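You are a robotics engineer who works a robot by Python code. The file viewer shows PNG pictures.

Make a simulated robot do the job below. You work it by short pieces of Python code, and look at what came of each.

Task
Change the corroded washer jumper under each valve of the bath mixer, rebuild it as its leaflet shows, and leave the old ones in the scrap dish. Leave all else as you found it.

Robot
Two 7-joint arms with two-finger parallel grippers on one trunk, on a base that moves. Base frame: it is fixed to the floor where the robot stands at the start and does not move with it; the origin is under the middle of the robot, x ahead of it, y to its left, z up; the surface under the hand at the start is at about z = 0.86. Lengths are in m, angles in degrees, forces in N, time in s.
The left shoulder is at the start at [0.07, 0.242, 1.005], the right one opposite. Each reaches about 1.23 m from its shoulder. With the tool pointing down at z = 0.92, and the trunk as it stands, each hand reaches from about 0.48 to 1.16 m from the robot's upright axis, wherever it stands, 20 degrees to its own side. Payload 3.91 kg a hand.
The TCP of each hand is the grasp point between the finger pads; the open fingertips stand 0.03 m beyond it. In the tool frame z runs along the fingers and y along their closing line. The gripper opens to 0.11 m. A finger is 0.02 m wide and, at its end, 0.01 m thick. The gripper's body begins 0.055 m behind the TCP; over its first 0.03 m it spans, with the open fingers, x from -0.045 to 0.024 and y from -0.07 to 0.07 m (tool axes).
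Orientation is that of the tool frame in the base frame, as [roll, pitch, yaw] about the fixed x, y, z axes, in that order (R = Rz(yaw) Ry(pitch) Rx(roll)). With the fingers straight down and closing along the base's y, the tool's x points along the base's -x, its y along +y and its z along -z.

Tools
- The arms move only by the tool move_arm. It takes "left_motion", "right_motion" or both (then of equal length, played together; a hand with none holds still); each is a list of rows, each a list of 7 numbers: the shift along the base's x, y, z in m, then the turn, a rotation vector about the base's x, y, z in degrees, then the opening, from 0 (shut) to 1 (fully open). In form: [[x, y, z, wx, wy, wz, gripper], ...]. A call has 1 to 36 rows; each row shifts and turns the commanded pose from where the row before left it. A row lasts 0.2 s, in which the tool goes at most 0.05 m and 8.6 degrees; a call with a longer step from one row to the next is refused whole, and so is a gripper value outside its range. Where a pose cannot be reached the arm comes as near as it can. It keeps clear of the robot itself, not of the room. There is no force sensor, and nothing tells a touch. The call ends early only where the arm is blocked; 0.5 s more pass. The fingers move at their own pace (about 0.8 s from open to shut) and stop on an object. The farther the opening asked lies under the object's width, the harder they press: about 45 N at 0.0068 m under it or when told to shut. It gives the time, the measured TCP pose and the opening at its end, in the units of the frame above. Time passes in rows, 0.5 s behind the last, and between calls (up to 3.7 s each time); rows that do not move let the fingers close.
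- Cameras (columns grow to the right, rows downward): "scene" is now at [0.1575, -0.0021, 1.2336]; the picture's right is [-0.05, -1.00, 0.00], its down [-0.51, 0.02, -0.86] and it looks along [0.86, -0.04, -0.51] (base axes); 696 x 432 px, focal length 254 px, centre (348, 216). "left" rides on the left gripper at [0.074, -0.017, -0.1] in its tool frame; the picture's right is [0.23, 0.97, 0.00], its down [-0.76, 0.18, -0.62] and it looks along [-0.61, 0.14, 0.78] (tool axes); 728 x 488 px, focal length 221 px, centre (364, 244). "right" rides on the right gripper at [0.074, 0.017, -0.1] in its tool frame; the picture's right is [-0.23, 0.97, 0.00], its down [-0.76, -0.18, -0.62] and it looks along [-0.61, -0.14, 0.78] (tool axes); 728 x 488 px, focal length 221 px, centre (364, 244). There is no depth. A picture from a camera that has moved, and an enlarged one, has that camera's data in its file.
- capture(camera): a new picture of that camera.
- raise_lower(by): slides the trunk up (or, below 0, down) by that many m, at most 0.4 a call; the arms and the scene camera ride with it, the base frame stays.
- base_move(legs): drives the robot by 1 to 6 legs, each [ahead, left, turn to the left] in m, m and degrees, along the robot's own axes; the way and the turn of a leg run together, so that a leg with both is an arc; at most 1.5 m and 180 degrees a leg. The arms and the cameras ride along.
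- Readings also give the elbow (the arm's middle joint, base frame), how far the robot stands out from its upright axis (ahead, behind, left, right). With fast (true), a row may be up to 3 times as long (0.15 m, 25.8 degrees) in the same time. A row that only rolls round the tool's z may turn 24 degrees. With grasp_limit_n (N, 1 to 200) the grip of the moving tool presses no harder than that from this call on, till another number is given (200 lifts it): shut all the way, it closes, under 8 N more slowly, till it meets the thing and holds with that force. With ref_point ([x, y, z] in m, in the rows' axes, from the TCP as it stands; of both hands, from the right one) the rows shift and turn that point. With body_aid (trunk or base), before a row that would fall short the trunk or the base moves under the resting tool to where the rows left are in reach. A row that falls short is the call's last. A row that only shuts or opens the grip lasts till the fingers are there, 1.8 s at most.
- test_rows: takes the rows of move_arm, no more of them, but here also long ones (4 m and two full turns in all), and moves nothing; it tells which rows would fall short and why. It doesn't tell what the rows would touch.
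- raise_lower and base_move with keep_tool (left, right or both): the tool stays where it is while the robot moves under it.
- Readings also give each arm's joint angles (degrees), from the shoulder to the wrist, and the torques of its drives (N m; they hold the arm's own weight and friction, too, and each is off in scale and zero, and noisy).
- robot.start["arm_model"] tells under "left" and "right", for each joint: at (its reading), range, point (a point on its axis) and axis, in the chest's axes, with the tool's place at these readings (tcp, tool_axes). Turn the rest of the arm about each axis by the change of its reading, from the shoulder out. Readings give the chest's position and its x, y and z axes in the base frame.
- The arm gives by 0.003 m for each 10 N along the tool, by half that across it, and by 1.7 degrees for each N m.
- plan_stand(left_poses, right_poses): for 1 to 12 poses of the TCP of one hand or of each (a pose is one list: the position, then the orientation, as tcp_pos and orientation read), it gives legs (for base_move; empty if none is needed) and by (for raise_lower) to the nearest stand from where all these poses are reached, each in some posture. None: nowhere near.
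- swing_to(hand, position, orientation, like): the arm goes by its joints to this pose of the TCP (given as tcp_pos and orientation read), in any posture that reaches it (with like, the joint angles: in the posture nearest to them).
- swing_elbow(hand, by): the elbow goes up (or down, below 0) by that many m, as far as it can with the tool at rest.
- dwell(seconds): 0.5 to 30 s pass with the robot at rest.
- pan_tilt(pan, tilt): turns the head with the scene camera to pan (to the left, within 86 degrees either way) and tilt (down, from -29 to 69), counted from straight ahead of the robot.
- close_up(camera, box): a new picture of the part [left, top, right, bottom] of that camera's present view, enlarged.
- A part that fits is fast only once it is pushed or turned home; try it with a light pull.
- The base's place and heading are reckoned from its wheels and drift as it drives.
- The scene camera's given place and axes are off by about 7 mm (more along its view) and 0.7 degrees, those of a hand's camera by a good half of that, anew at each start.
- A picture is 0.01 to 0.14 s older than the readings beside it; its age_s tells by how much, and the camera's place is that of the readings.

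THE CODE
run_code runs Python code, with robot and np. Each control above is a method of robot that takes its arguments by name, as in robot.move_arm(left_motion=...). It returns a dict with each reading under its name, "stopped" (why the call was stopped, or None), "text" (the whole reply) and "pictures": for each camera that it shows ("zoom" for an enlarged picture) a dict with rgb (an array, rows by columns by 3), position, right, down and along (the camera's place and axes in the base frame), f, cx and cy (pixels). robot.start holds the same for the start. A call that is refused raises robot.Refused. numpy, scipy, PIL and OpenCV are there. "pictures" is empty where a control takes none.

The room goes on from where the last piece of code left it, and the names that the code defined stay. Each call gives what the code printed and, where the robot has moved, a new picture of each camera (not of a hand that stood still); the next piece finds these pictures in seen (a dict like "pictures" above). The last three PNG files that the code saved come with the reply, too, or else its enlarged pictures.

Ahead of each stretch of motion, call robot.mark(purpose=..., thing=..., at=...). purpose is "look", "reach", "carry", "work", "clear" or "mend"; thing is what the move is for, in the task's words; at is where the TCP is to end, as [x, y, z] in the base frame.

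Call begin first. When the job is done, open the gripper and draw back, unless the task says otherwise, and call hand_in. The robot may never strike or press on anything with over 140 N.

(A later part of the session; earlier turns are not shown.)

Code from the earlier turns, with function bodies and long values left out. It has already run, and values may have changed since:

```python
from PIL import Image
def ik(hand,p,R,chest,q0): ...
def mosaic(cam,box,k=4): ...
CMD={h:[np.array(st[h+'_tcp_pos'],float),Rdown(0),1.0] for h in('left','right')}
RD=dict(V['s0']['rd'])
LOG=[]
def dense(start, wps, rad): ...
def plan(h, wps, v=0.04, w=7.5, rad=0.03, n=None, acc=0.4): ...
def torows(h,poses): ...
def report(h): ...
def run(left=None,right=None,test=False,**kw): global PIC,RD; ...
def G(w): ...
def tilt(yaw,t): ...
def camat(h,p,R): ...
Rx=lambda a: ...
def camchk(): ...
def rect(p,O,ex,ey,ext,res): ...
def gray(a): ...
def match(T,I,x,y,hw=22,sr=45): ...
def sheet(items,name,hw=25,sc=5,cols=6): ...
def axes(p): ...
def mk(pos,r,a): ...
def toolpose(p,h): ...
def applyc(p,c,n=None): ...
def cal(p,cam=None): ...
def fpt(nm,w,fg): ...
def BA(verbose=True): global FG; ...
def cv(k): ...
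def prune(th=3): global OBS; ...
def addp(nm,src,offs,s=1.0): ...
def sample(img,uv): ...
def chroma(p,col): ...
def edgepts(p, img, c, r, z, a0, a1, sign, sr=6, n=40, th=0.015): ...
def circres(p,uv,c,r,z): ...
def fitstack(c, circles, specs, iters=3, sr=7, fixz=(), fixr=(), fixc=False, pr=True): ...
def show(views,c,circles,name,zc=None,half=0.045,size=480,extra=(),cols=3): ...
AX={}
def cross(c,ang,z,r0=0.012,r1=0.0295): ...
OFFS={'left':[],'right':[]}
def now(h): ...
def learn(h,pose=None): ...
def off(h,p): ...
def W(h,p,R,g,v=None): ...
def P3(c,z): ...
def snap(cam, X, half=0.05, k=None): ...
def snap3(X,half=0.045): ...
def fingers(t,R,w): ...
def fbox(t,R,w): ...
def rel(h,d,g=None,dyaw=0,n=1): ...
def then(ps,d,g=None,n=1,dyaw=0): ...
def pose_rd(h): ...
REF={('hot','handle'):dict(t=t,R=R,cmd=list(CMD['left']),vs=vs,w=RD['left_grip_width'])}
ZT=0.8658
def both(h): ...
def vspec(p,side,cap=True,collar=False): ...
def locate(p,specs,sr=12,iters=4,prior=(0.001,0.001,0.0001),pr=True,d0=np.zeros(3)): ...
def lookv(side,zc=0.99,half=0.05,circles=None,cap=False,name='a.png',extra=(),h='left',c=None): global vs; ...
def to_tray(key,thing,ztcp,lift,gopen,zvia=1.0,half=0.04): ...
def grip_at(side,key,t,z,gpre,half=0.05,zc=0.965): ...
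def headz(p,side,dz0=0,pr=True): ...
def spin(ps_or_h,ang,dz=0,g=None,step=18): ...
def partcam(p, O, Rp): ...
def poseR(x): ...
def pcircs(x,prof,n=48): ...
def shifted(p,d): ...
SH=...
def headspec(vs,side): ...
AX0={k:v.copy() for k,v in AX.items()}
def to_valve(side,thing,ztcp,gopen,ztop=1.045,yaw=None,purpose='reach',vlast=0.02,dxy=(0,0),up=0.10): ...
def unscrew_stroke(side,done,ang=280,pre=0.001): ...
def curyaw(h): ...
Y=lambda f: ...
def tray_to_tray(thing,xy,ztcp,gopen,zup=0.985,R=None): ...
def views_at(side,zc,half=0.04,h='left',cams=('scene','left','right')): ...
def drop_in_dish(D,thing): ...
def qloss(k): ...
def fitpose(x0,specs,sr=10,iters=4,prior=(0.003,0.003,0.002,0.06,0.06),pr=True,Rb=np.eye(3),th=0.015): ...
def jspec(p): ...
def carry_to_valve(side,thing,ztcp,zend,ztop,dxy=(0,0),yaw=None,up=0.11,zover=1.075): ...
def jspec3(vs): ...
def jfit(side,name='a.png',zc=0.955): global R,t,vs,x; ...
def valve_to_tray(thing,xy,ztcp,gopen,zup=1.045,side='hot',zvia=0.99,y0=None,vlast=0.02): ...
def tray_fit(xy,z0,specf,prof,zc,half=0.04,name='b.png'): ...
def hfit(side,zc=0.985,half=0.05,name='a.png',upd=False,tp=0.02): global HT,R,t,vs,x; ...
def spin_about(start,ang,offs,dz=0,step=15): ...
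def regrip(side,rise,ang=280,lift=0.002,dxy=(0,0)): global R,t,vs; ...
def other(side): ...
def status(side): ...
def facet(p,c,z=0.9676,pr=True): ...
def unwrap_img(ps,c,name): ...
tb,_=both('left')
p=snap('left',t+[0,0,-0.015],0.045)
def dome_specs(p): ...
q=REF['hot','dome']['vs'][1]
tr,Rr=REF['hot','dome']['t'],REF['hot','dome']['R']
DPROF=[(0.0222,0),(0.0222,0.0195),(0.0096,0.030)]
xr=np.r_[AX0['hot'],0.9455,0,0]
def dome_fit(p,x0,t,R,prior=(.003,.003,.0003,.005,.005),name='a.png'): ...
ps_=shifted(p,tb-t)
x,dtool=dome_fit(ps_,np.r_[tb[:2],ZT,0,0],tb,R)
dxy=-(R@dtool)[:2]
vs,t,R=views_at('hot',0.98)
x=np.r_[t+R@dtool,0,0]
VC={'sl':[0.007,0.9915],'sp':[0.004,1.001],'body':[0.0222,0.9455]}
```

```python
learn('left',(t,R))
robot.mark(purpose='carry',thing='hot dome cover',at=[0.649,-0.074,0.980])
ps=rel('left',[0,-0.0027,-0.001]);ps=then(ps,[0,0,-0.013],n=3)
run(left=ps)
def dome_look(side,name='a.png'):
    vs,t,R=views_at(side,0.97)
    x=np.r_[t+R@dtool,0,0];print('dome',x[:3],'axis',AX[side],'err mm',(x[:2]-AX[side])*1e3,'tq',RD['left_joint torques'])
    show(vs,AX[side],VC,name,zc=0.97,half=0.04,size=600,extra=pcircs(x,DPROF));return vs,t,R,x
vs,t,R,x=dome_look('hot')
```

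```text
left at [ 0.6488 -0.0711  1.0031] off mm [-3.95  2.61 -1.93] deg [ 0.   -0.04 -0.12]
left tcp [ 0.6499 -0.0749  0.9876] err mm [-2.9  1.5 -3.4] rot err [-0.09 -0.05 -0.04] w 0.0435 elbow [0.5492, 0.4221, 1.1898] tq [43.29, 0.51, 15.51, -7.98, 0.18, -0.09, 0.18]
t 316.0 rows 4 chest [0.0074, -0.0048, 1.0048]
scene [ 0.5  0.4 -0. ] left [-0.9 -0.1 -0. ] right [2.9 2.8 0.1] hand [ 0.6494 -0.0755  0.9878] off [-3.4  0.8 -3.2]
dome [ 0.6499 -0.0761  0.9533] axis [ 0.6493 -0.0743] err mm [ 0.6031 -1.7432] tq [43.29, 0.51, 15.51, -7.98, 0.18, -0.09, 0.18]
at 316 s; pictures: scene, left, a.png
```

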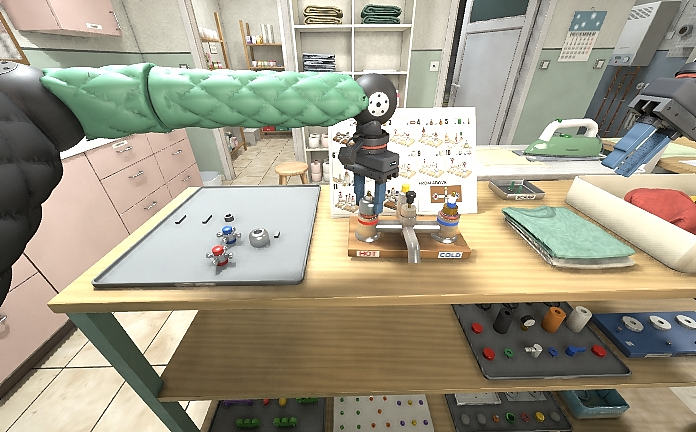

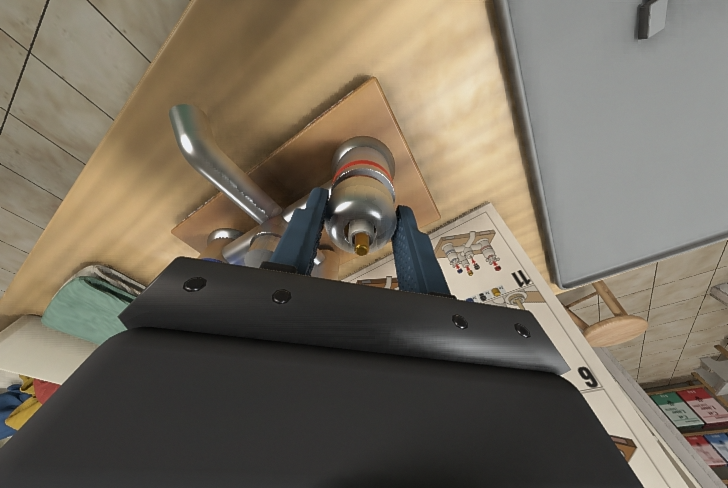

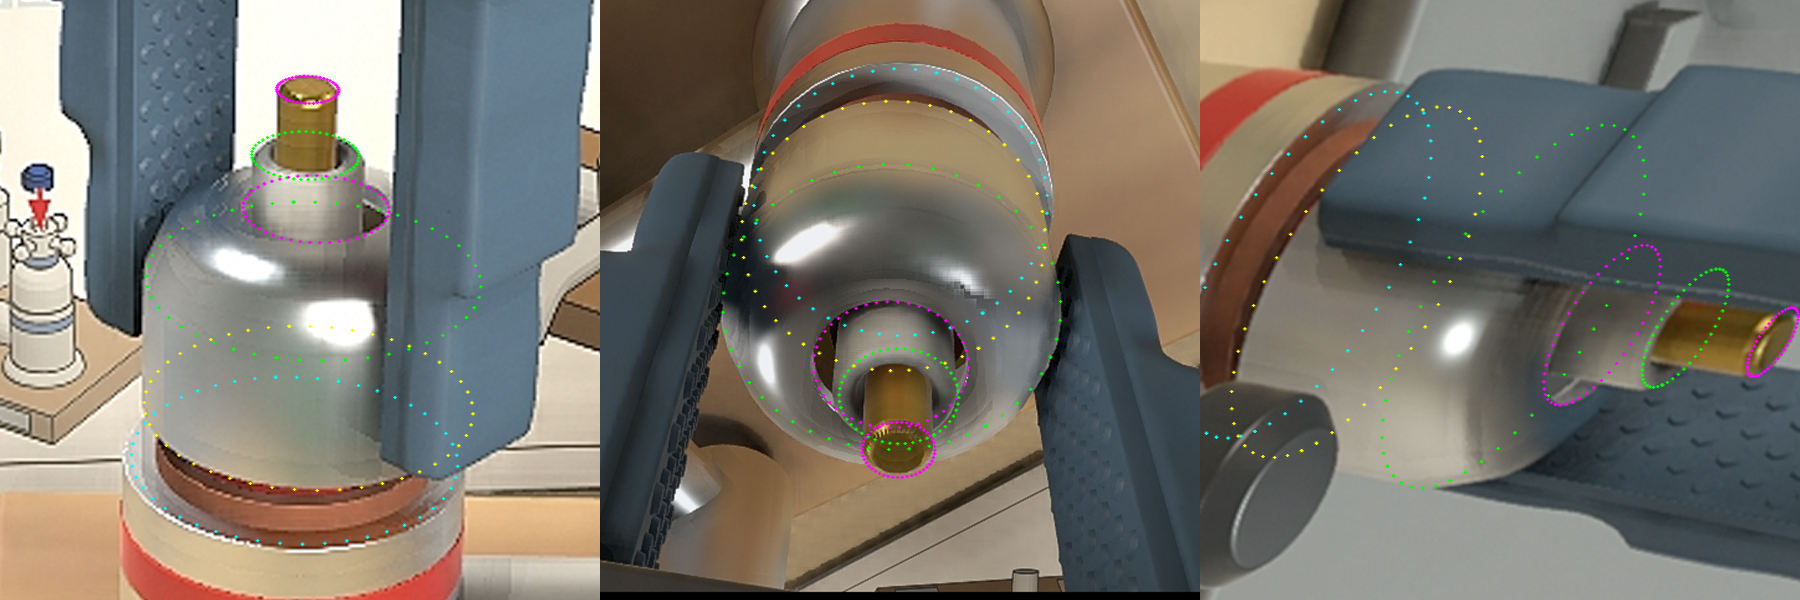

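```python
ps=rel('left',[-0.0005,0.0016,-0.0015])
run(left=ps)
vs,t,R,x=dome_look('hot')
```

```text
left tcp [ 0.6495 -0.0728  0.9864] err mm [-2.8  2.  -3.1] rot err [-0.09 -0.05 -0.04] w 0.0435 elbow [0.5481, 0.4237, 1.1859] tq [43.71, 0.22, 15.98, -7.4, 0.35, -0.06, 0.1]
t 316.7 rows 1 chest [0.0074, -0.0047, 1.0048]
scene [ 0.5  0.4 -0. ] left [-0.6  0.2 -0. ] right [3.  2.7 0.1] hand [ 0.6484 -0.073   0.987 ] off [-3.8  1.7 -2.5]
dome [ 0.649  -0.0737  0.9525] axis [ 0.6493 -0.0743] err mm [-0.2815  0.6658] tq [43.71, 0.22, 15.98, -7.4, 0.35, -0.06, 0.1]
at 317 s; pictures: scene, a.png
```

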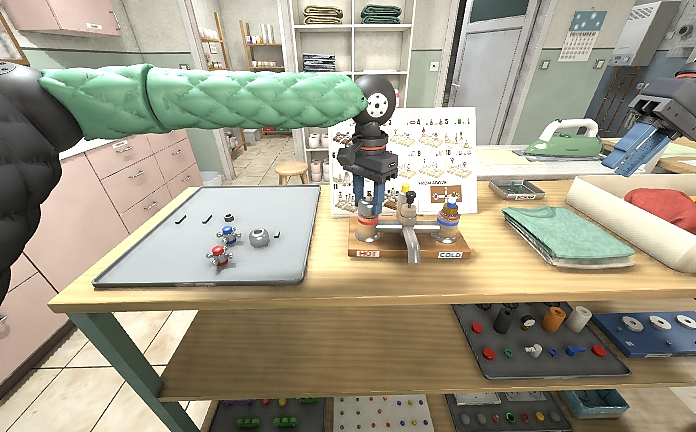

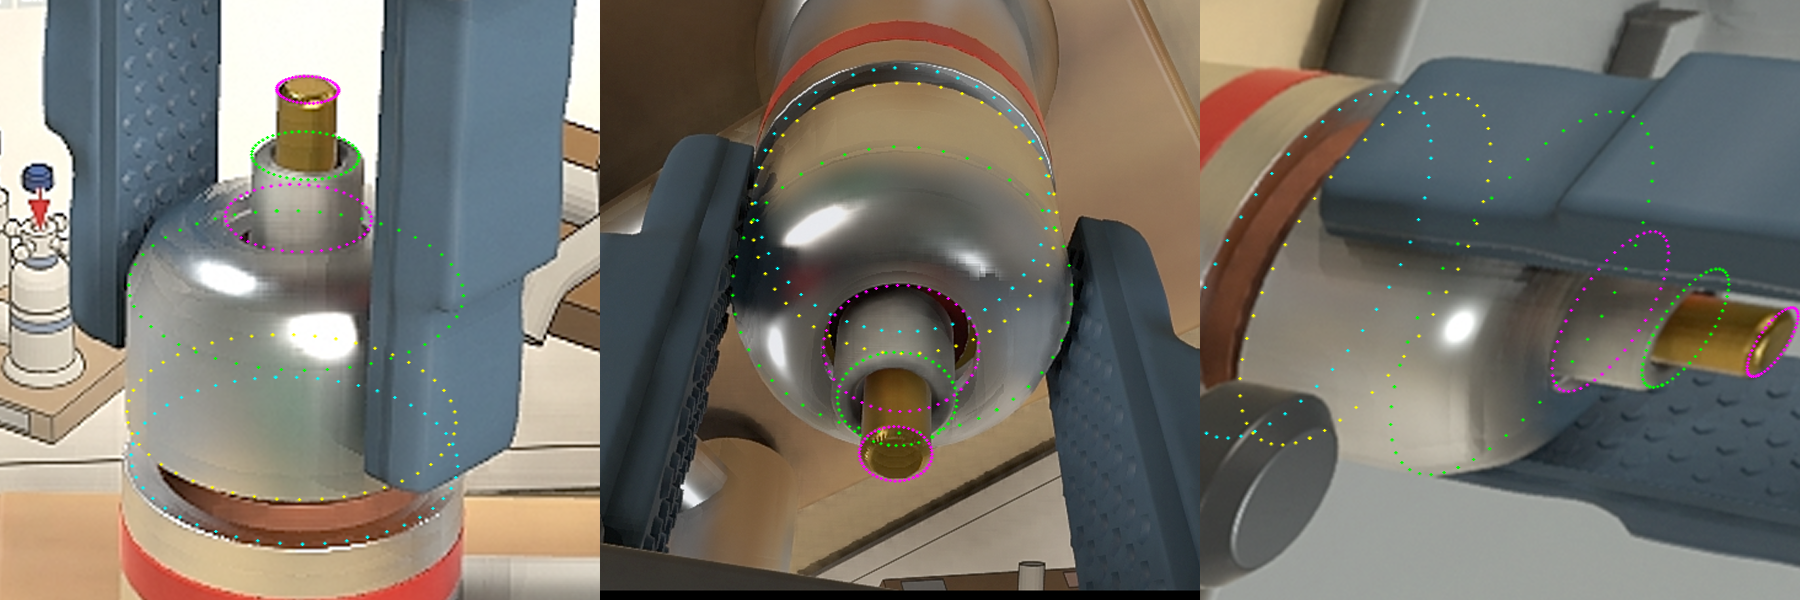

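```python
robot.mark(purpose='work',thing='hot dome cover',at=[0.649,-0.074,0.980])
ps=rel('left',[0.0002,-0.0005,-0.010],n=4)
run(left=ps)
vs,t,R,x=dome_look('hot')
```

```text
left tcp [ 0.6483 -0.075   0.9793] err mm [-4.2  0.3 -0.2] rot err [-0.16 -0.11 -0.04] w 0.0435 elbow [0.5486, 0.4213, 1.1868] tq [39.22, -1.17, 13.5, -4.65, 0.93, -0.2, 0.05]
t 317.8 rows 4 chest [0.0073, -0.0048, 1.005]
scene [ 0.5  0.4 -0. ] left [-0.4  0.5 -0. ] right [2.9 2.6 0.1] hand [ 0.6483 -0.074   0.98  ] off [-4.1  1.2  0.5]
dome [ 0.6488 -0.0747  0.9455] axis [ 0.6493 -0.0743] err mm [-0.4742 -0.3682] tq [39.22, -1.17, 13.5, -4.65, 0.93, -0.2, 0.05]
at 318 s; pictures: scene, left, a.png
```

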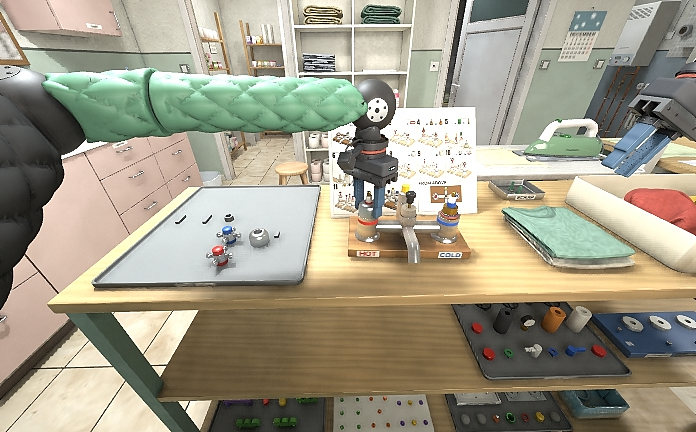

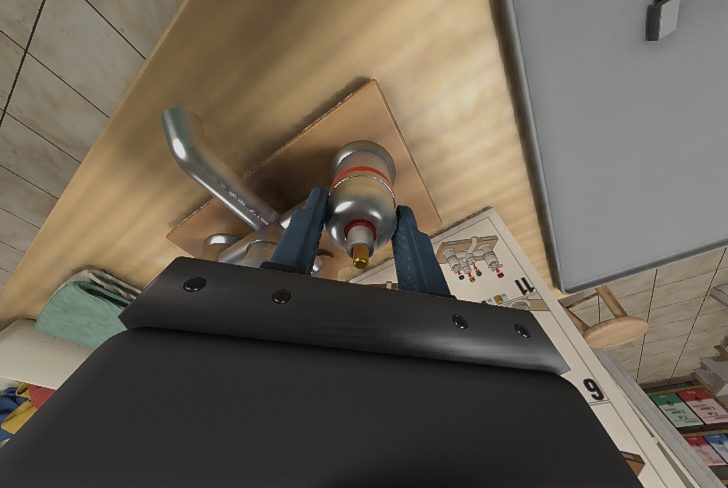

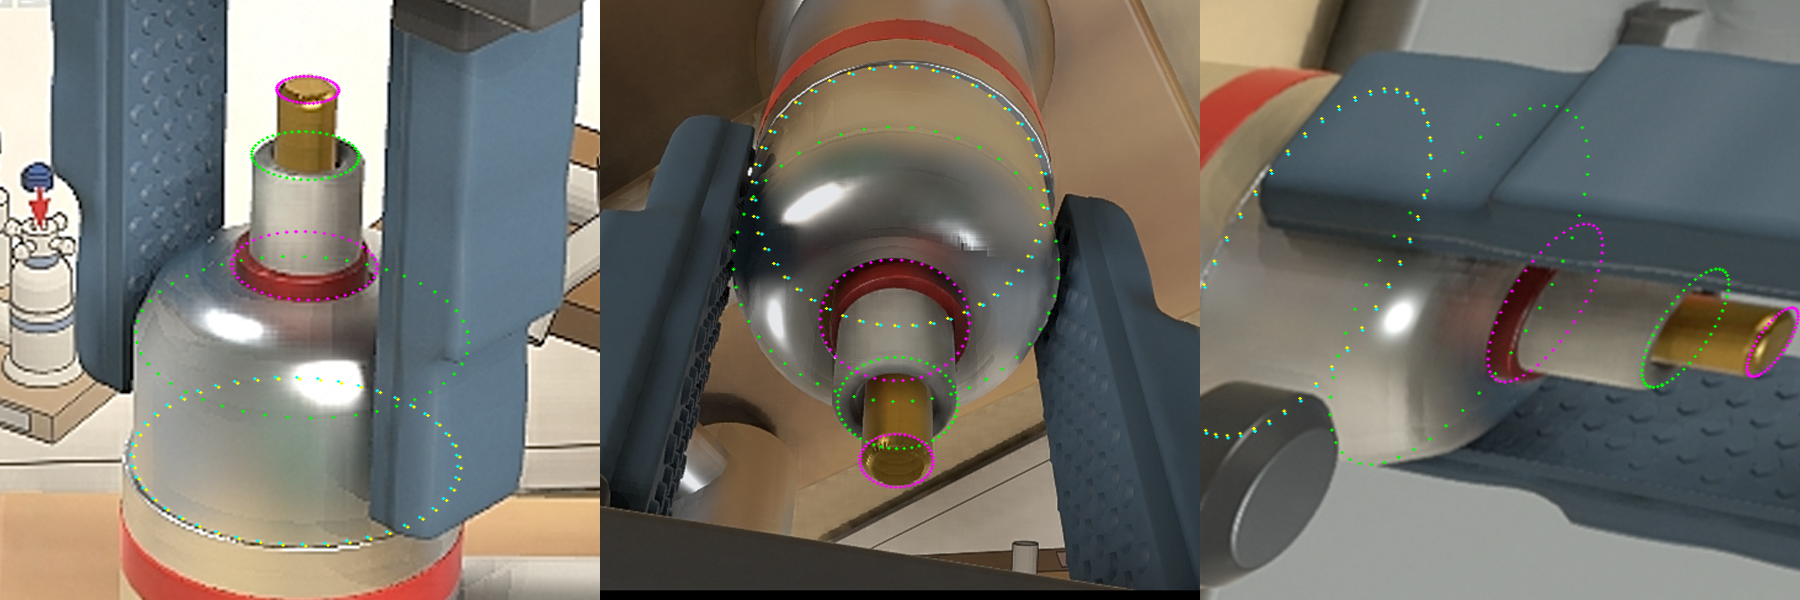

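```python
ps=rel('left',[0,0,-0.0055],n=2)
run(left=ps)
vs,t,R,x=dome_look('hot')
```

```text
left tcp [ 0.6484 -0.075   0.9792] err mm [-4.1  0.3  5.2] rot err [-0.23 -0.04 -0.04] w 0.0435 elbow [0.5505, 0.4244, 1.1812] tq [32.14, -2.76, 6.01, -3.17, 0.31, 0.0, 0.16]
t 318.3 rows 2 chest [0.0063, -0.0042, 1.0052]
scene [ 0.4  0.4 -0. ] left [-0.4  0.5 -0. ] right [1.8 2.7 0.1] hand [ 0.6484 -0.074   0.9798] off [-4.1  1.3  5.8]
dome [ 0.6489 -0.0747  0.9453] axis [ 0.6493 -0.0743] err mm [-0.4438 -0.3745] tq [32.14, -2.76, 6.01, -3.17, 0.31, 0.0, 0.16]
at 318 s; pictures: scene, a.png
```

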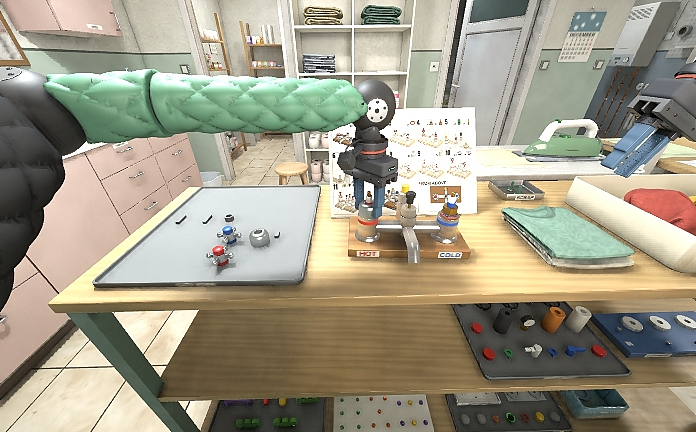

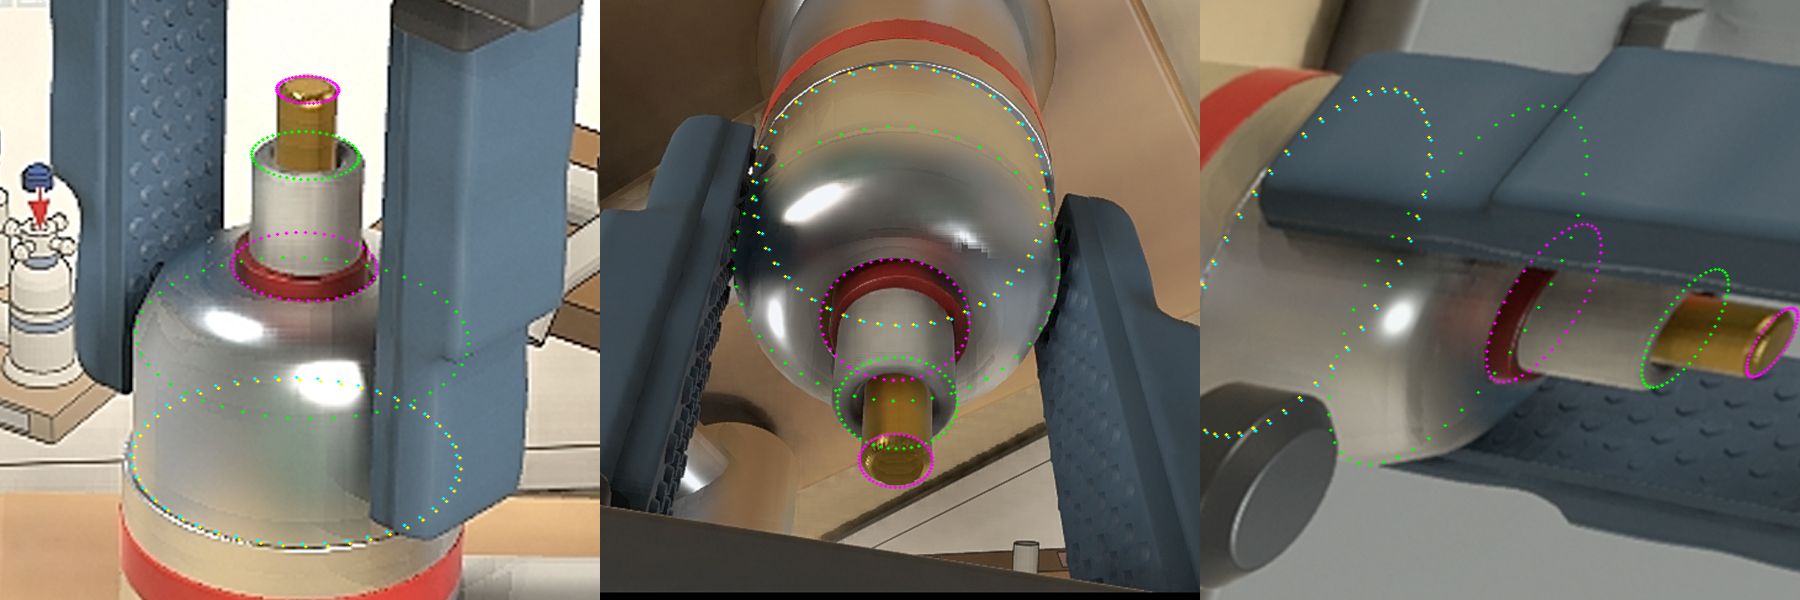

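```python
ps=rel('left',[0,0,0.0115],n=3)
run(left=ps)
vs,t,R,x=dome_look('hot')
```

```text
left tcp [ 0.6481 -0.076   0.9837] err mm [-4.4 -0.7 -1.8] rot err [-0.1  -0.19 -0.04] w 0.0435 elbow [0.5489, 0.4232, 1.1857] tq [42.76, 0.3, 15.52, -7.66, 0.23, 0.14, 0.12]
t 319.4 rows 3 chest [0.0064, -0.0037, 1.0049]
scene [ 0.6  0.4 -0. ] left [-0.8  1.7 -0. ] right [ 1.5 -0.9  0. ] hand [ 0.6482 -0.0739  0.9835] off [-4.3  1.3 -2.1]
dome [ 0.6488 -0.0745  0.949 ] axis [ 0.6493 -0.0743] err mm [-0.5157 -0.1936] tq [42.76, 0.3, 15.52, -7.66, 0.23, 0.14, 0.12]
at 319 s; pictures: scene, a.png
```

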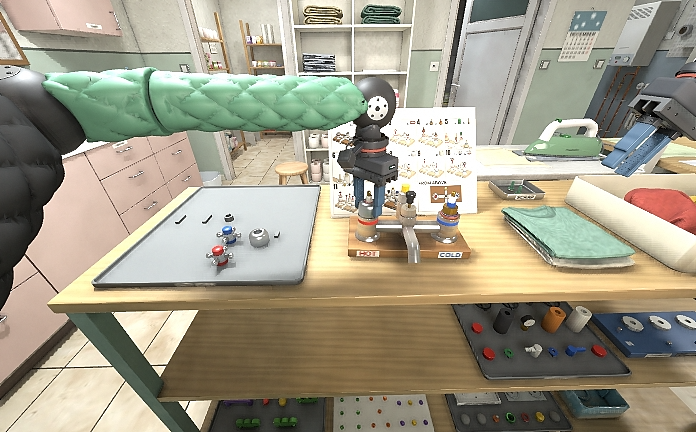

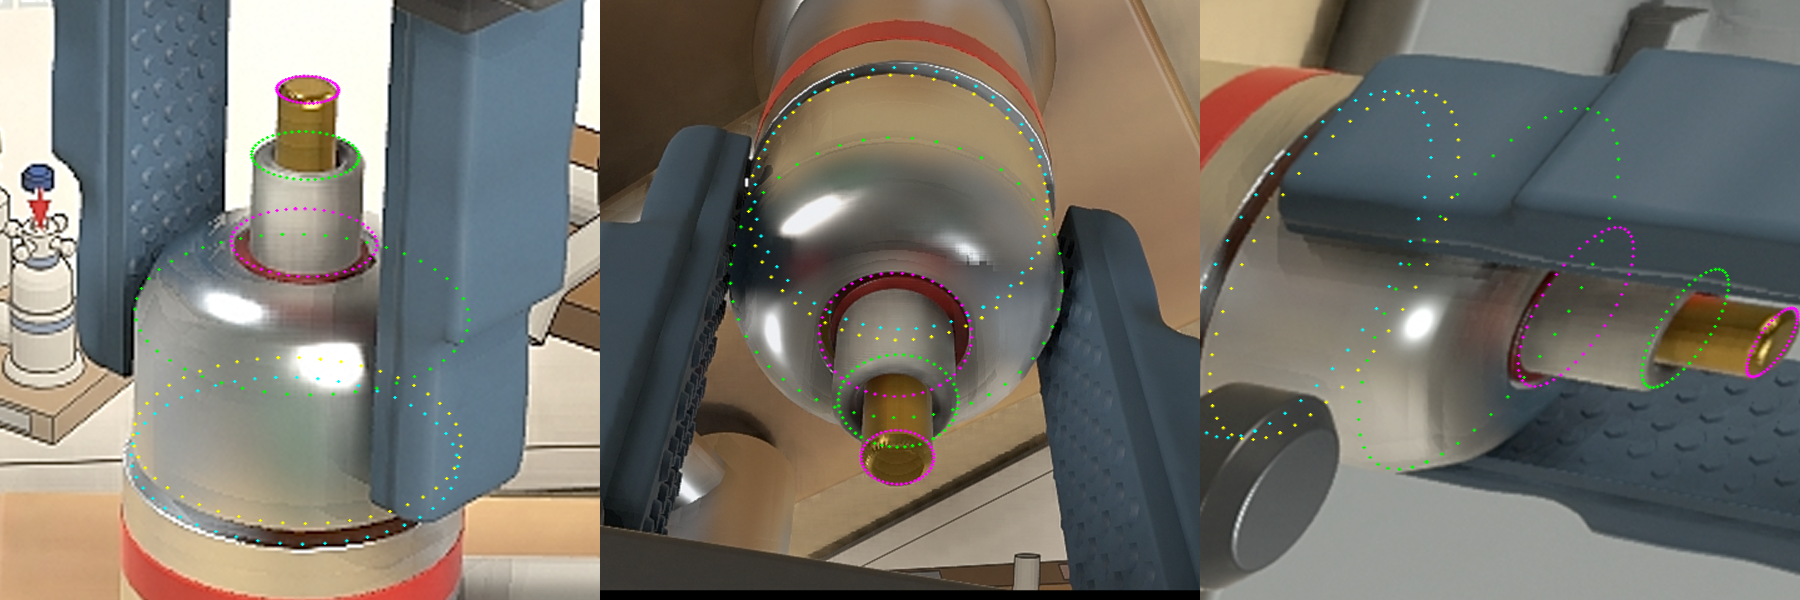

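```python
for i,(rd,cmd,_) in enumerate(LOG):
    c=cmd['left'][0]
    if i<45 or i>len(LOG)-8:
        print(i,rd['clock'],np.round(c,4),np.round((np.array(rd['left_tcp_pos'])-c)*1e3,1),rd['left_grip_width'],rd['left_joint torques'][:4])
z=robot.close_up(camera='scene',box=[400,130,480,180])['pictures']['zoom'];Image.fromarray(np.asarray(z['rgb']).astype(np.uint8)).resize((1392,864),Image.LANCZOS).save('a.png')
z=robot.close_up(camera='scene',box=[385,150,485,215])['pictures']['zoom'];Image.fromarray(np.asarray(z['rgb']).astype(np.uint8)).resize((1392,864),Image.LANCZOS).save('b.png')
import os;print(os.listdir('.'))
```

```text
0 4.5 [ 0.634 -0.074  1.09 ] [-3.7 -1.8  3.1] 0.0546 [41.76, 0.38, 15.32, -7.96]
1 6.1 [ 0.6507 -0.0722  1.0136] [-2.9  0.3  3. ] 0.0546 [43.05, 0.92, 16.03, -5.65]
2 7.0 [ 0.6501 -0.0745  1.0137] [-2.4 -0.4  0.4] 0.03 [43.3, 0.97, 16.65, -7.06]
3 8.2 [ 0.6501 -0.0745  1.0217] [-1.5 -0.2  0.7] 0.03 [44.16, 0.81, 16.87, -7.02]
4 11.8 [0.598  0.2507 0.9115] [-2.1  1.8  1.2] 0.03 [32.28, -3.02, 15.17, -4.15]
5 12.7 [0.598  0.2507 0.902 ] [-2.4 -0.   1.6] 0.03 [31.08, -3.39, 15.42, -3.67]
6 13.5 [0.598  0.2507 0.902 ] [-2.4  0.2  1.5] 0.055 [30.68, -2.58, 13.87, -3.5]
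7 17.3 [ 0.6498 -0.0744  0.9777] [-1.8  0.3  2.4] 0.0658 [44.13, 1.02, 16.27, -6.02]
8 18.4 [ 0.6508 -0.0749  0.9777] [-1.4 -1.   1.9] 0.0438 [42.6, 1.24, 17.1, -4.98]
9 19.3 [ 0.6508 -0.0749  0.9837] [-3.3 -0.4  1.5] 0.0438 [42.85, 1.2, 16.05, -5.7]
10 22.7 [0.5971 0.1785 0.9025] [-2.4  1.2  2. ] 0.0438 [35.15, -2.27, 15.19, -4.23]
11 23.5 [0.5971 0.1785 0.8967] [-3.7  0.5  3.5] 0.0438 [33.63, -2.06, 13.0, -3.44]
12 24.4 [0.5971 0.1785 0.8967] [-4.1  1.7  0.8] 0.0617 [34.1, -2.05, 14.49, -4.23]
13 27.8 [ 0.6507 -0.0749  0.9826] [-4.2 -0.9  1. ] 0.053 [43.5, 0.71, 15.84, -5.1]
14 28.7 [ 0.652  -0.0748  0.9842] [-2.9  0.9 -0.1] 0.0302 [44.54, 1.45, 16.02, -5.23]
15 29.7 [ 0.652  -0.0748  0.9902] [-2.2 -1.2 -5. ] 0.0302 [52.95, 3.12, 25.41, -9.04]
16 31.3 [ 0.652  -0.0748  0.9857] [-2.6 -1.2 -0.6] 0.0302 [46.25, 0.94, 18.16, -7.77]
17 32.8 [ 0.652  -0.0748  0.9872] [-2.6 -1.6 -1.8] 0.0302 [48.25, -0.19, 20.48, -8.91]
18 34.0 [ 0.652  -0.0748  0.9877] [-2.7 -0.4 -2.7] 0.0302 [47.15, 3.15, 19.2, -10.92]
19 38.0 [ 0.652  -0.0748  0.9857] [-3.5 -0.3  2.5] 0.0458 [43.36, 1.29, 15.82, -4.72]
20 41.1 [ 0.6531 -0.0748  0.9869] [-4.3 -0.5 -0.7] 0.0305 [47.46, 1.85, 18.7, -8.47]
21 43.4 [ 0.6531 -0.0748  0.9877] [-3.8  0.9  0.1] 0.0305 [44.66, 1.14, 17.2, -12.82]
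22 47.5 [ 0.6531 -0.0748  0.9857] [-3.2 -0.4  2.4] 0.0461 [42.93, 0.19, 16.16, -3.88]
23 51.3 [ 0.6532 -0.0746  0.9878] [-3.7  1.1 -0.3] 0.0298 [45.45, 2.24, 17.37, -9.84]
24 53.6 [ 0.6532 -0.0746  0.989 ] [-4.1 -1.1 -0.9] 0.0298 [44.73, 4.25, 17.42, -12.02]
25 57.7 [ 0.6532 -0.0746  0.9868] [-4.4  0.7  2. ] 0.046 [44.03, 0.09, 15.28, -4.55]
26 61.3 [ 0.6532 -0.0753  0.9895] [-4.5  1.3 -0.4] 0.0299 [47.11, 0.05, 19.01, -8.86]
27 63.8 [ 0.6532 -0.0753  0.9905] [-3.6 -0.7 -1.3] 0.0299 [45.44, 1.63, 17.85, -13.83]
28 64.3 [ 0.6532 -0.0753  0.9935] [-3.2 -0.7 -4.3] 0.0299 [48.32, 1.45, 22.05, -11.48]
29 68.4 [ 0.6532 -0.0753  0.988 ] [-2.7 -0.5  2. ] 0.0457 [44.43, 1.55, 16.52, -4.14]
30 71.9 [ 0.653  -0.0734  0.9918] [-3.4 -0.6  1.7] 0.0296 [44.07, 2.18, 16.51, -6.74]
31 73.3 [ 0.653  -0.0729  1.0268] [-3.8 -0.6  0.2] 0.0296 [42.69, 1.19, 16.22, -7.78]
32 75.8 [0.5975 0.1091 0.9074] [-2.3 -1.1  1.9] 0.0296 [37.7, -2.5, 16.04, -4.39]
33 76.3 [0.5975 0.1091 0.9035] [-1.  -0.5  3.9] 0.0296 [34.88, -2.97, 13.8, -4.13]
34 77.1 [0.5975 0.1091 0.9035] [-1.6 -1.1  1.9] 0.0497 [36.55, -2.94, 14.13, -4.14]
35 81.0 [ 0.6389 -0.2526  1.0151] [-3.8 -0.3  1.4] 0.0546 [43.06, 7.4, 15.38, -7.41]
36 81.7 [ 0.6369 -0.2537  1.0145] [-2.3  0.6  1.6] 0.0301 [43.87, 6.19, 14.84, -5.89]
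37 83.0 [ 0.6369 -0.2537  1.0235] [-2.8  1.1  1.6] 0.0302 [44.98, 6.92, 15.77, -7.46]
38 87.7 [0.6771 0.2587 0.9063] [-3.8  1.7  1.7] 0.0302 [35.8, -5.61, 15.82, -4.58]
39 89.0 [0.6771 0.2587 0.902 ] [-2.8 -0.1  1. ] 0.0302 [34.73, -4.99, 15.14, -3.82]
40 89.8 [0.6771 0.2587 0.902 ] [-2.6 -0.3  0.1] 0.0548 [34.8, -4.24, 16.28, -2.9]
41 95.0 [ 0.6369 -0.2537  0.9785] [-3.9 -0.5  0.6] 0.0662 [43.78, 6.24, 16.45, -7.08]
42 96.3 [ 0.6368 -0.2539  0.9785] [-2.8 -1.2  1.9] 0.0441 [44.93, 6.61, 15.95, -7.51]
43 97.2 [ 0.6368 -0.2539  0.9855] [-2.4 -0.1  1.8] 0.0441 [44.19, 5.92, 15.96, -7.16]
44 101.7 [0.6707 0.1853 0.9023] [-3.5  1.6  0.4] 0.0441 [36.97, -4.38, 15.37, -4.16]
118 311.3 [0.598  0.1794 0.9023] [-6.4  0.9 -2.8] 0.0435 [34.13, -4.78, 13.58, -5.07]
119 314.9 [ 0.6528 -0.0737  1.005 ] [-3.9  3.6 -2. ] 0.0435 [43.72, 0.68, 16.78, -7.89]
120 316.0 [ 0.6528 -0.0764  0.991 ] [-2.9  1.5 -3.4] 0.0435 [43.29, 0.51, 15.51, -7.98]
121 316.7 [ 0.6523 -0.0748  0.9895] [-2.8  2.  -3.1] 0.0435 [43.71, 0.22, 15.98, -7.4]
122 317.8 [ 0.6525 -0.0753  0.9795] [-4.2  0.3 -0.2] 0.0435 [39.22, -1.17, 13.5, -4.65]
123 318.3 [ 0.6525 -0.0753  0.974 ] [-4.1  0.3  5.2] 0.0435 [32.14, -2.76, 6.01, -3.17]
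124 319.4 [ 0.6525 -0.0753  0.9855] [-4.4 -0.7 -1.8] 0.0435 [42.76, 0.3, 15.52, -7.66]
['now.json', '.link', '.new', 'a.png', '.mark', 'c.png', '.shown', 'printed.txt', 'pics', 'b.png']
at 319 s; pictures: a.png, b.png
```

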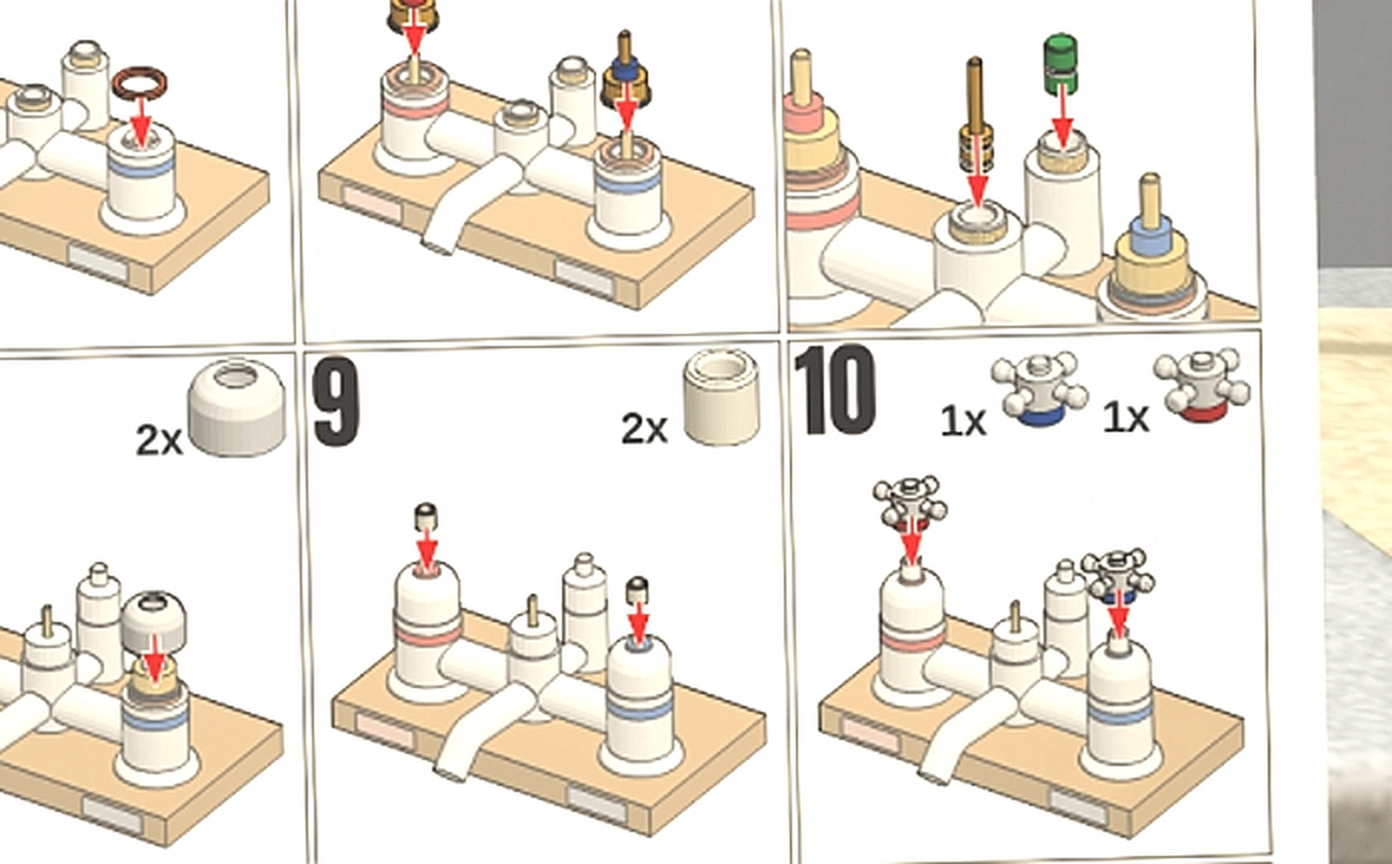

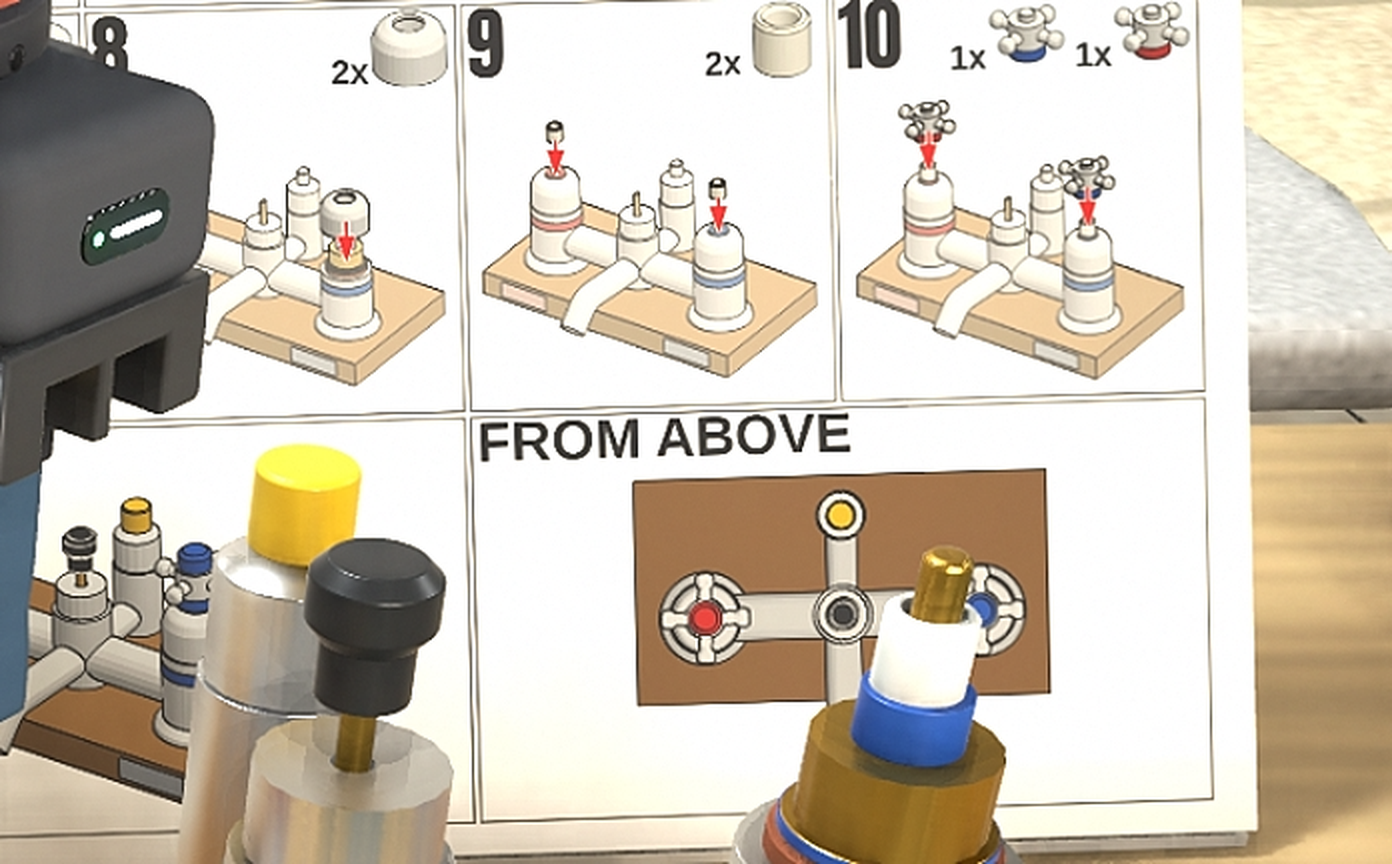

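```python
def dome_h(side,zguess=0.9455):
    q=snap('scene',P3(AX[side],0.94),0.05);d,_=locate(q,vspec(q,side,False),sr=14,d0=SH[side,'scene'],pr=False,iters=5)
    return shifted(snap('scene',P3(AX[side],0.965),0.04),d)
robot.mark(purpose='work',thing='hot dome cover',at=[0.649,-0.074,0.980])
ps=rel('left',[0,0,0.012],n=2);ps=then(ps,[0,0,0]);ps=then(ps,[0.0002,0.0002,-0.011],n=2);ps=then(ps,[0,0,-0.0047],n=2)
run(left=ps)
vs,t,R,x=dome_look('hot')
```

```text
left tcp [ 0.6491 -0.0745  0.9802] err mm [-3.6  0.6 -1.6] rot err [-0.16 -0.11 -0.04] w 0.0435 elbow [0.5467, 0.4247, 1.1851] tq [42.53, -0.56, 15.86, -4.84, 0.71, 0.05, 0.17]
t 321.2 rows 7 chest [0.0091, -0.004, 1.002]
scene [ 0.5  0.5 -0.1] left [-0.6  1.4 -0. ] right [ 1.6 -1.   0. ] hand [ 0.6482 -0.0741  0.9804] off [-4.5  0.9 -1.4]
dome [ 0.6487 -0.0748  0.9459] axis [ 0.6493 -0.0743] err mm [-0.5605 -0.4656] tq [42.53, -0.56, 15.86, -4.84, 0.71, 0.05, 0.17]
at 321 s; pictures: scene, a.png
```

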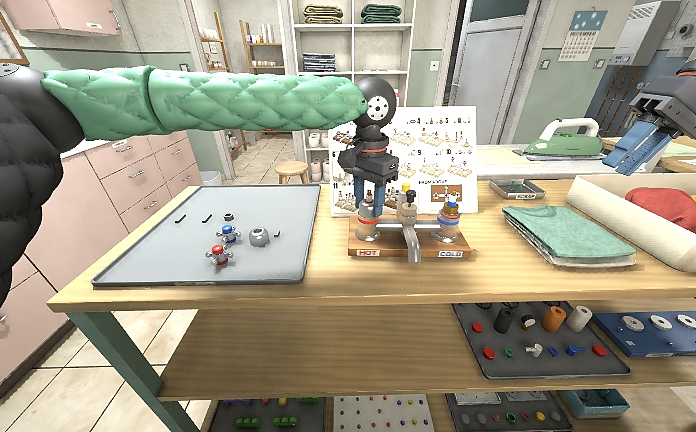

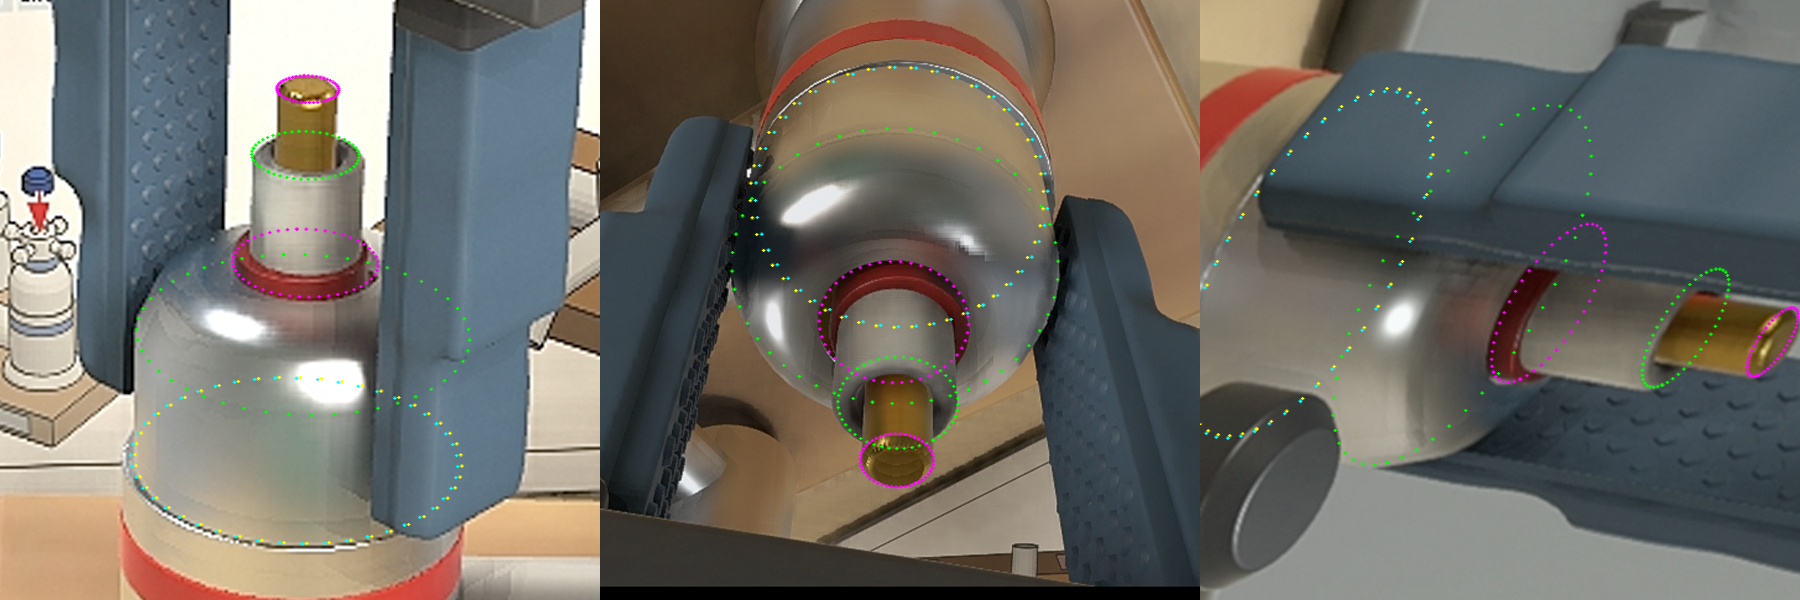

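```python
v_before=vs
ps=rel('left',[0,0,-0.0105],n=3);ps=then(ps,[0,0,0],n=2);ps=then(ps,[0,0,0.0105],n=3);ps=then(ps,[0,0,0.0022],n=1)
run(left=ps)
vs,t,R,x=dome_look('hot')
q=REF['hot','dome']['vs']
show([q[0],q[1]],AX0['hot'],VC,'b.png',zc=0.97,half=0.04,size=600)
```

```text
left tcp [ 0.6496 -0.0746  0.9802] err mm [-3.1  0.5 -3.8] rot err [-0.02 -0.13 -0.04] w 0.0435 elbow [0.5468, 0.4239, 1.1834] tq [43.34, 0.22, 16.28, -8.13, 0.37, -0.13, 0.06]
t 323.2 rows 9 chest [0.0088, -0.0041, 1.0018]
scene [ 0.6  0.5 -0.1] left [-1.5  0.6 -0. ] right [0.7 1.3 0.1] hand [ 0.6487 -0.0742  0.9807] off [-4.   0.9 -3.3]
dome [ 0.6492 -0.0748  0.9462] axis [ 0.6493 -0.0743] err mm [-0.1375 -0.4632] tq [43.34, 0.22, 16.28, -8.13, 0.37, -0.13, 0.06]
at 323 s; pictures: scene, a.png, b.png
```

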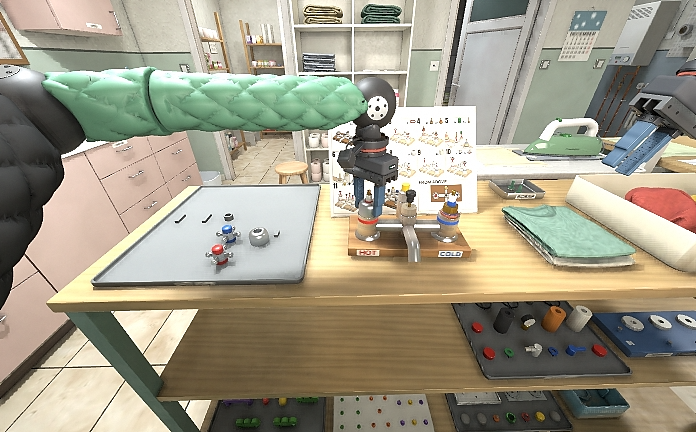

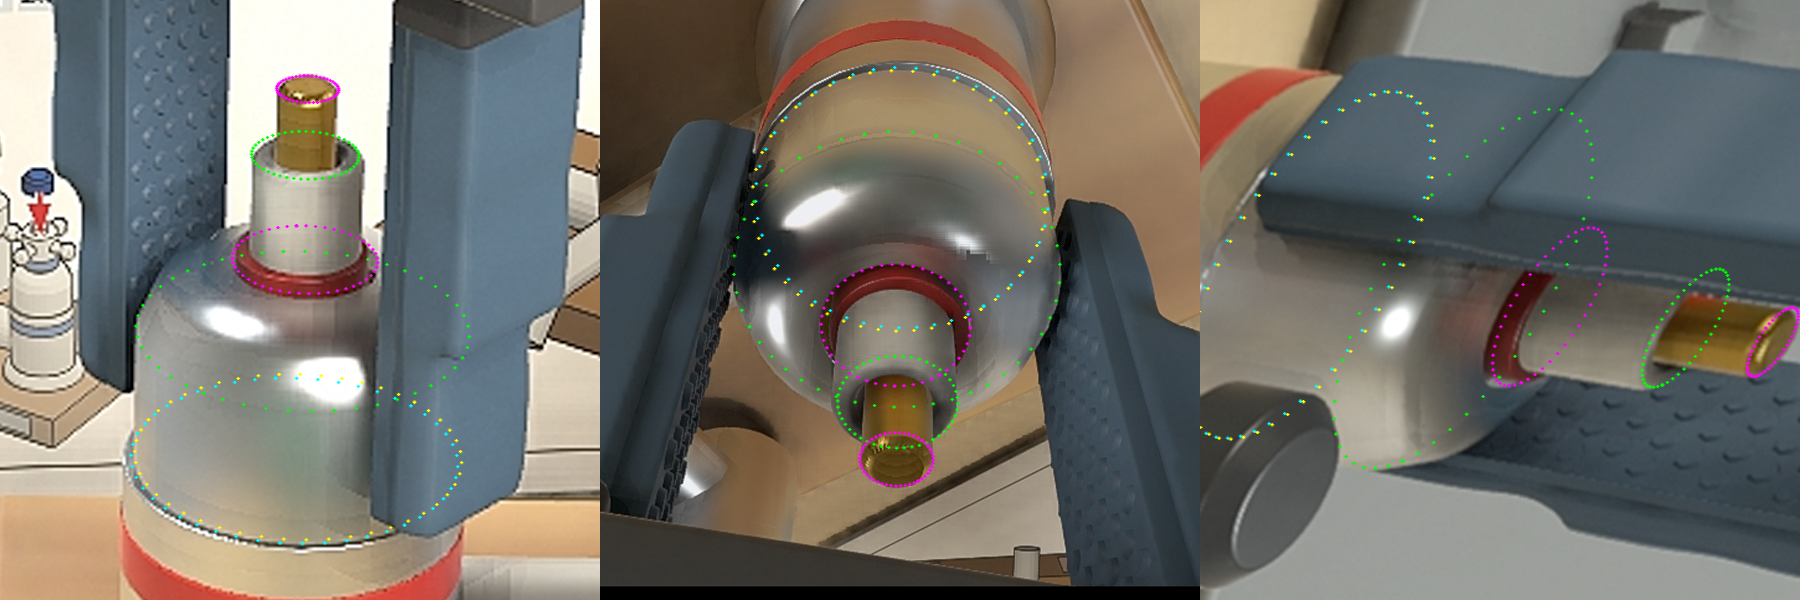

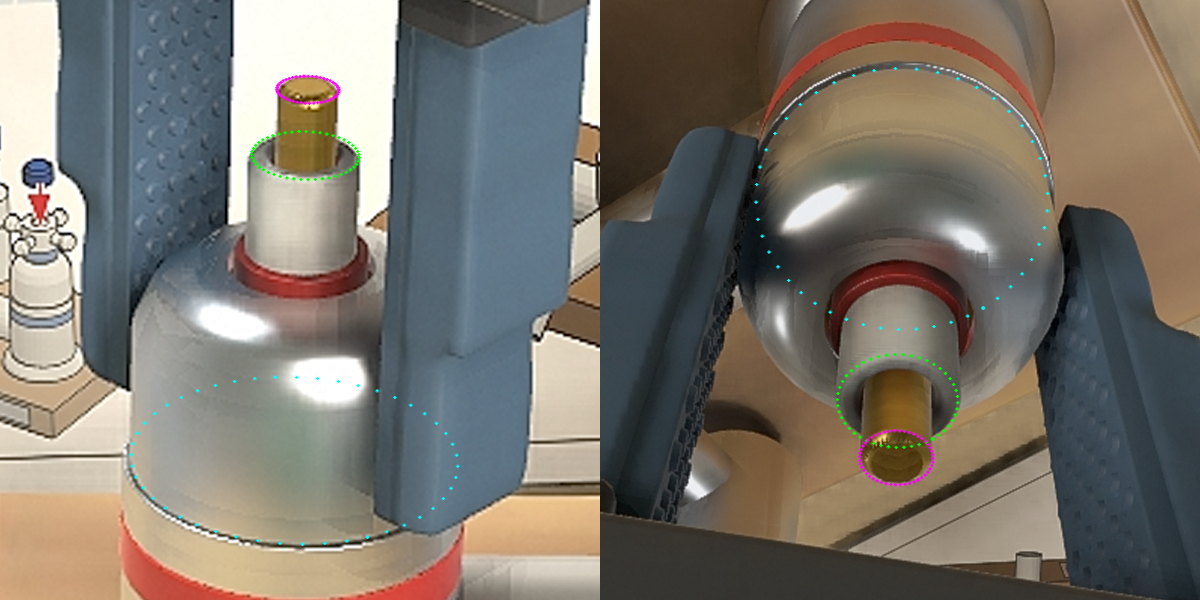

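```python
learn('left',(t,R))
robot.mark(purpose='clear',thing='hot dome cover',at=[0.649,-0.074,1.05])
ps=rel('left',[0,0,-0.0012],g=G(0.062),n=2)
run(left=ps)
CD=np.array([0.668,0.186])
valve_to_tray('cold dome cover',CD,0.905,G(0.062),zup=1.04,side='hot',zvia=0.985)
t,R=now('left');tb,_=both('left');p=shifted(snap('left',P3(CD,0.885),0.045),tb-t);learn('left',(tb,R))
x,d_=dome_fit(p,np.r_[CD,ZT,0,0],tb,R,prior=(.004,.004,.0001,.001,.001))
Image.fromarray(snap('scene',P3(AX['hot'],0.97),0.04)['rgb']).save('b.png')
```

```text
left at [ 0.6487 -0.0742  0.9807] off mm [-3.98  0.9  -3.33] deg [-0.06 -0.01 -0.13]
left tcp [ 0.6489 -0.0745  0.9799] err mm [-3.8  0.6 -2.9] rot err [ 0.05 -0.06 -0.04] w 0.0616 elbow [0.5468, 0.4239, 1.1834] tq [42.36, 1.01, 14.82, -7.03, 0.23, 0.13, 0.15]
t 324.2 rows 2 chest [0.0088, -0.0041, 1.0021]
left tcp [0.665  0.1869 0.9026] err mm [-6.3  2.4 -2.1] rot err [ 0.18 -0.3   0.17] w 0.0616 elbow [0.4323, 0.6329, 1.1054] tq [37.21, -5.08, 15.55, -4.07, 0.28, -0.08, 0.14]
t 327.4 rows 14 chest [0.0076, -0.0022, 1.0027]
left at [0.6653 0.1864 0.902 ] off mm [-6.01  1.95 -2.65] deg [ 0.22 -0.2   0.08]
origin [0.6664 0.186  0.8658] tilt deg [ 0. -0.] [40] med px 0.09
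in tool [-0.001   0.0006  0.0362]
at 327 s; pictures: scene, left, a.png, b.png
```

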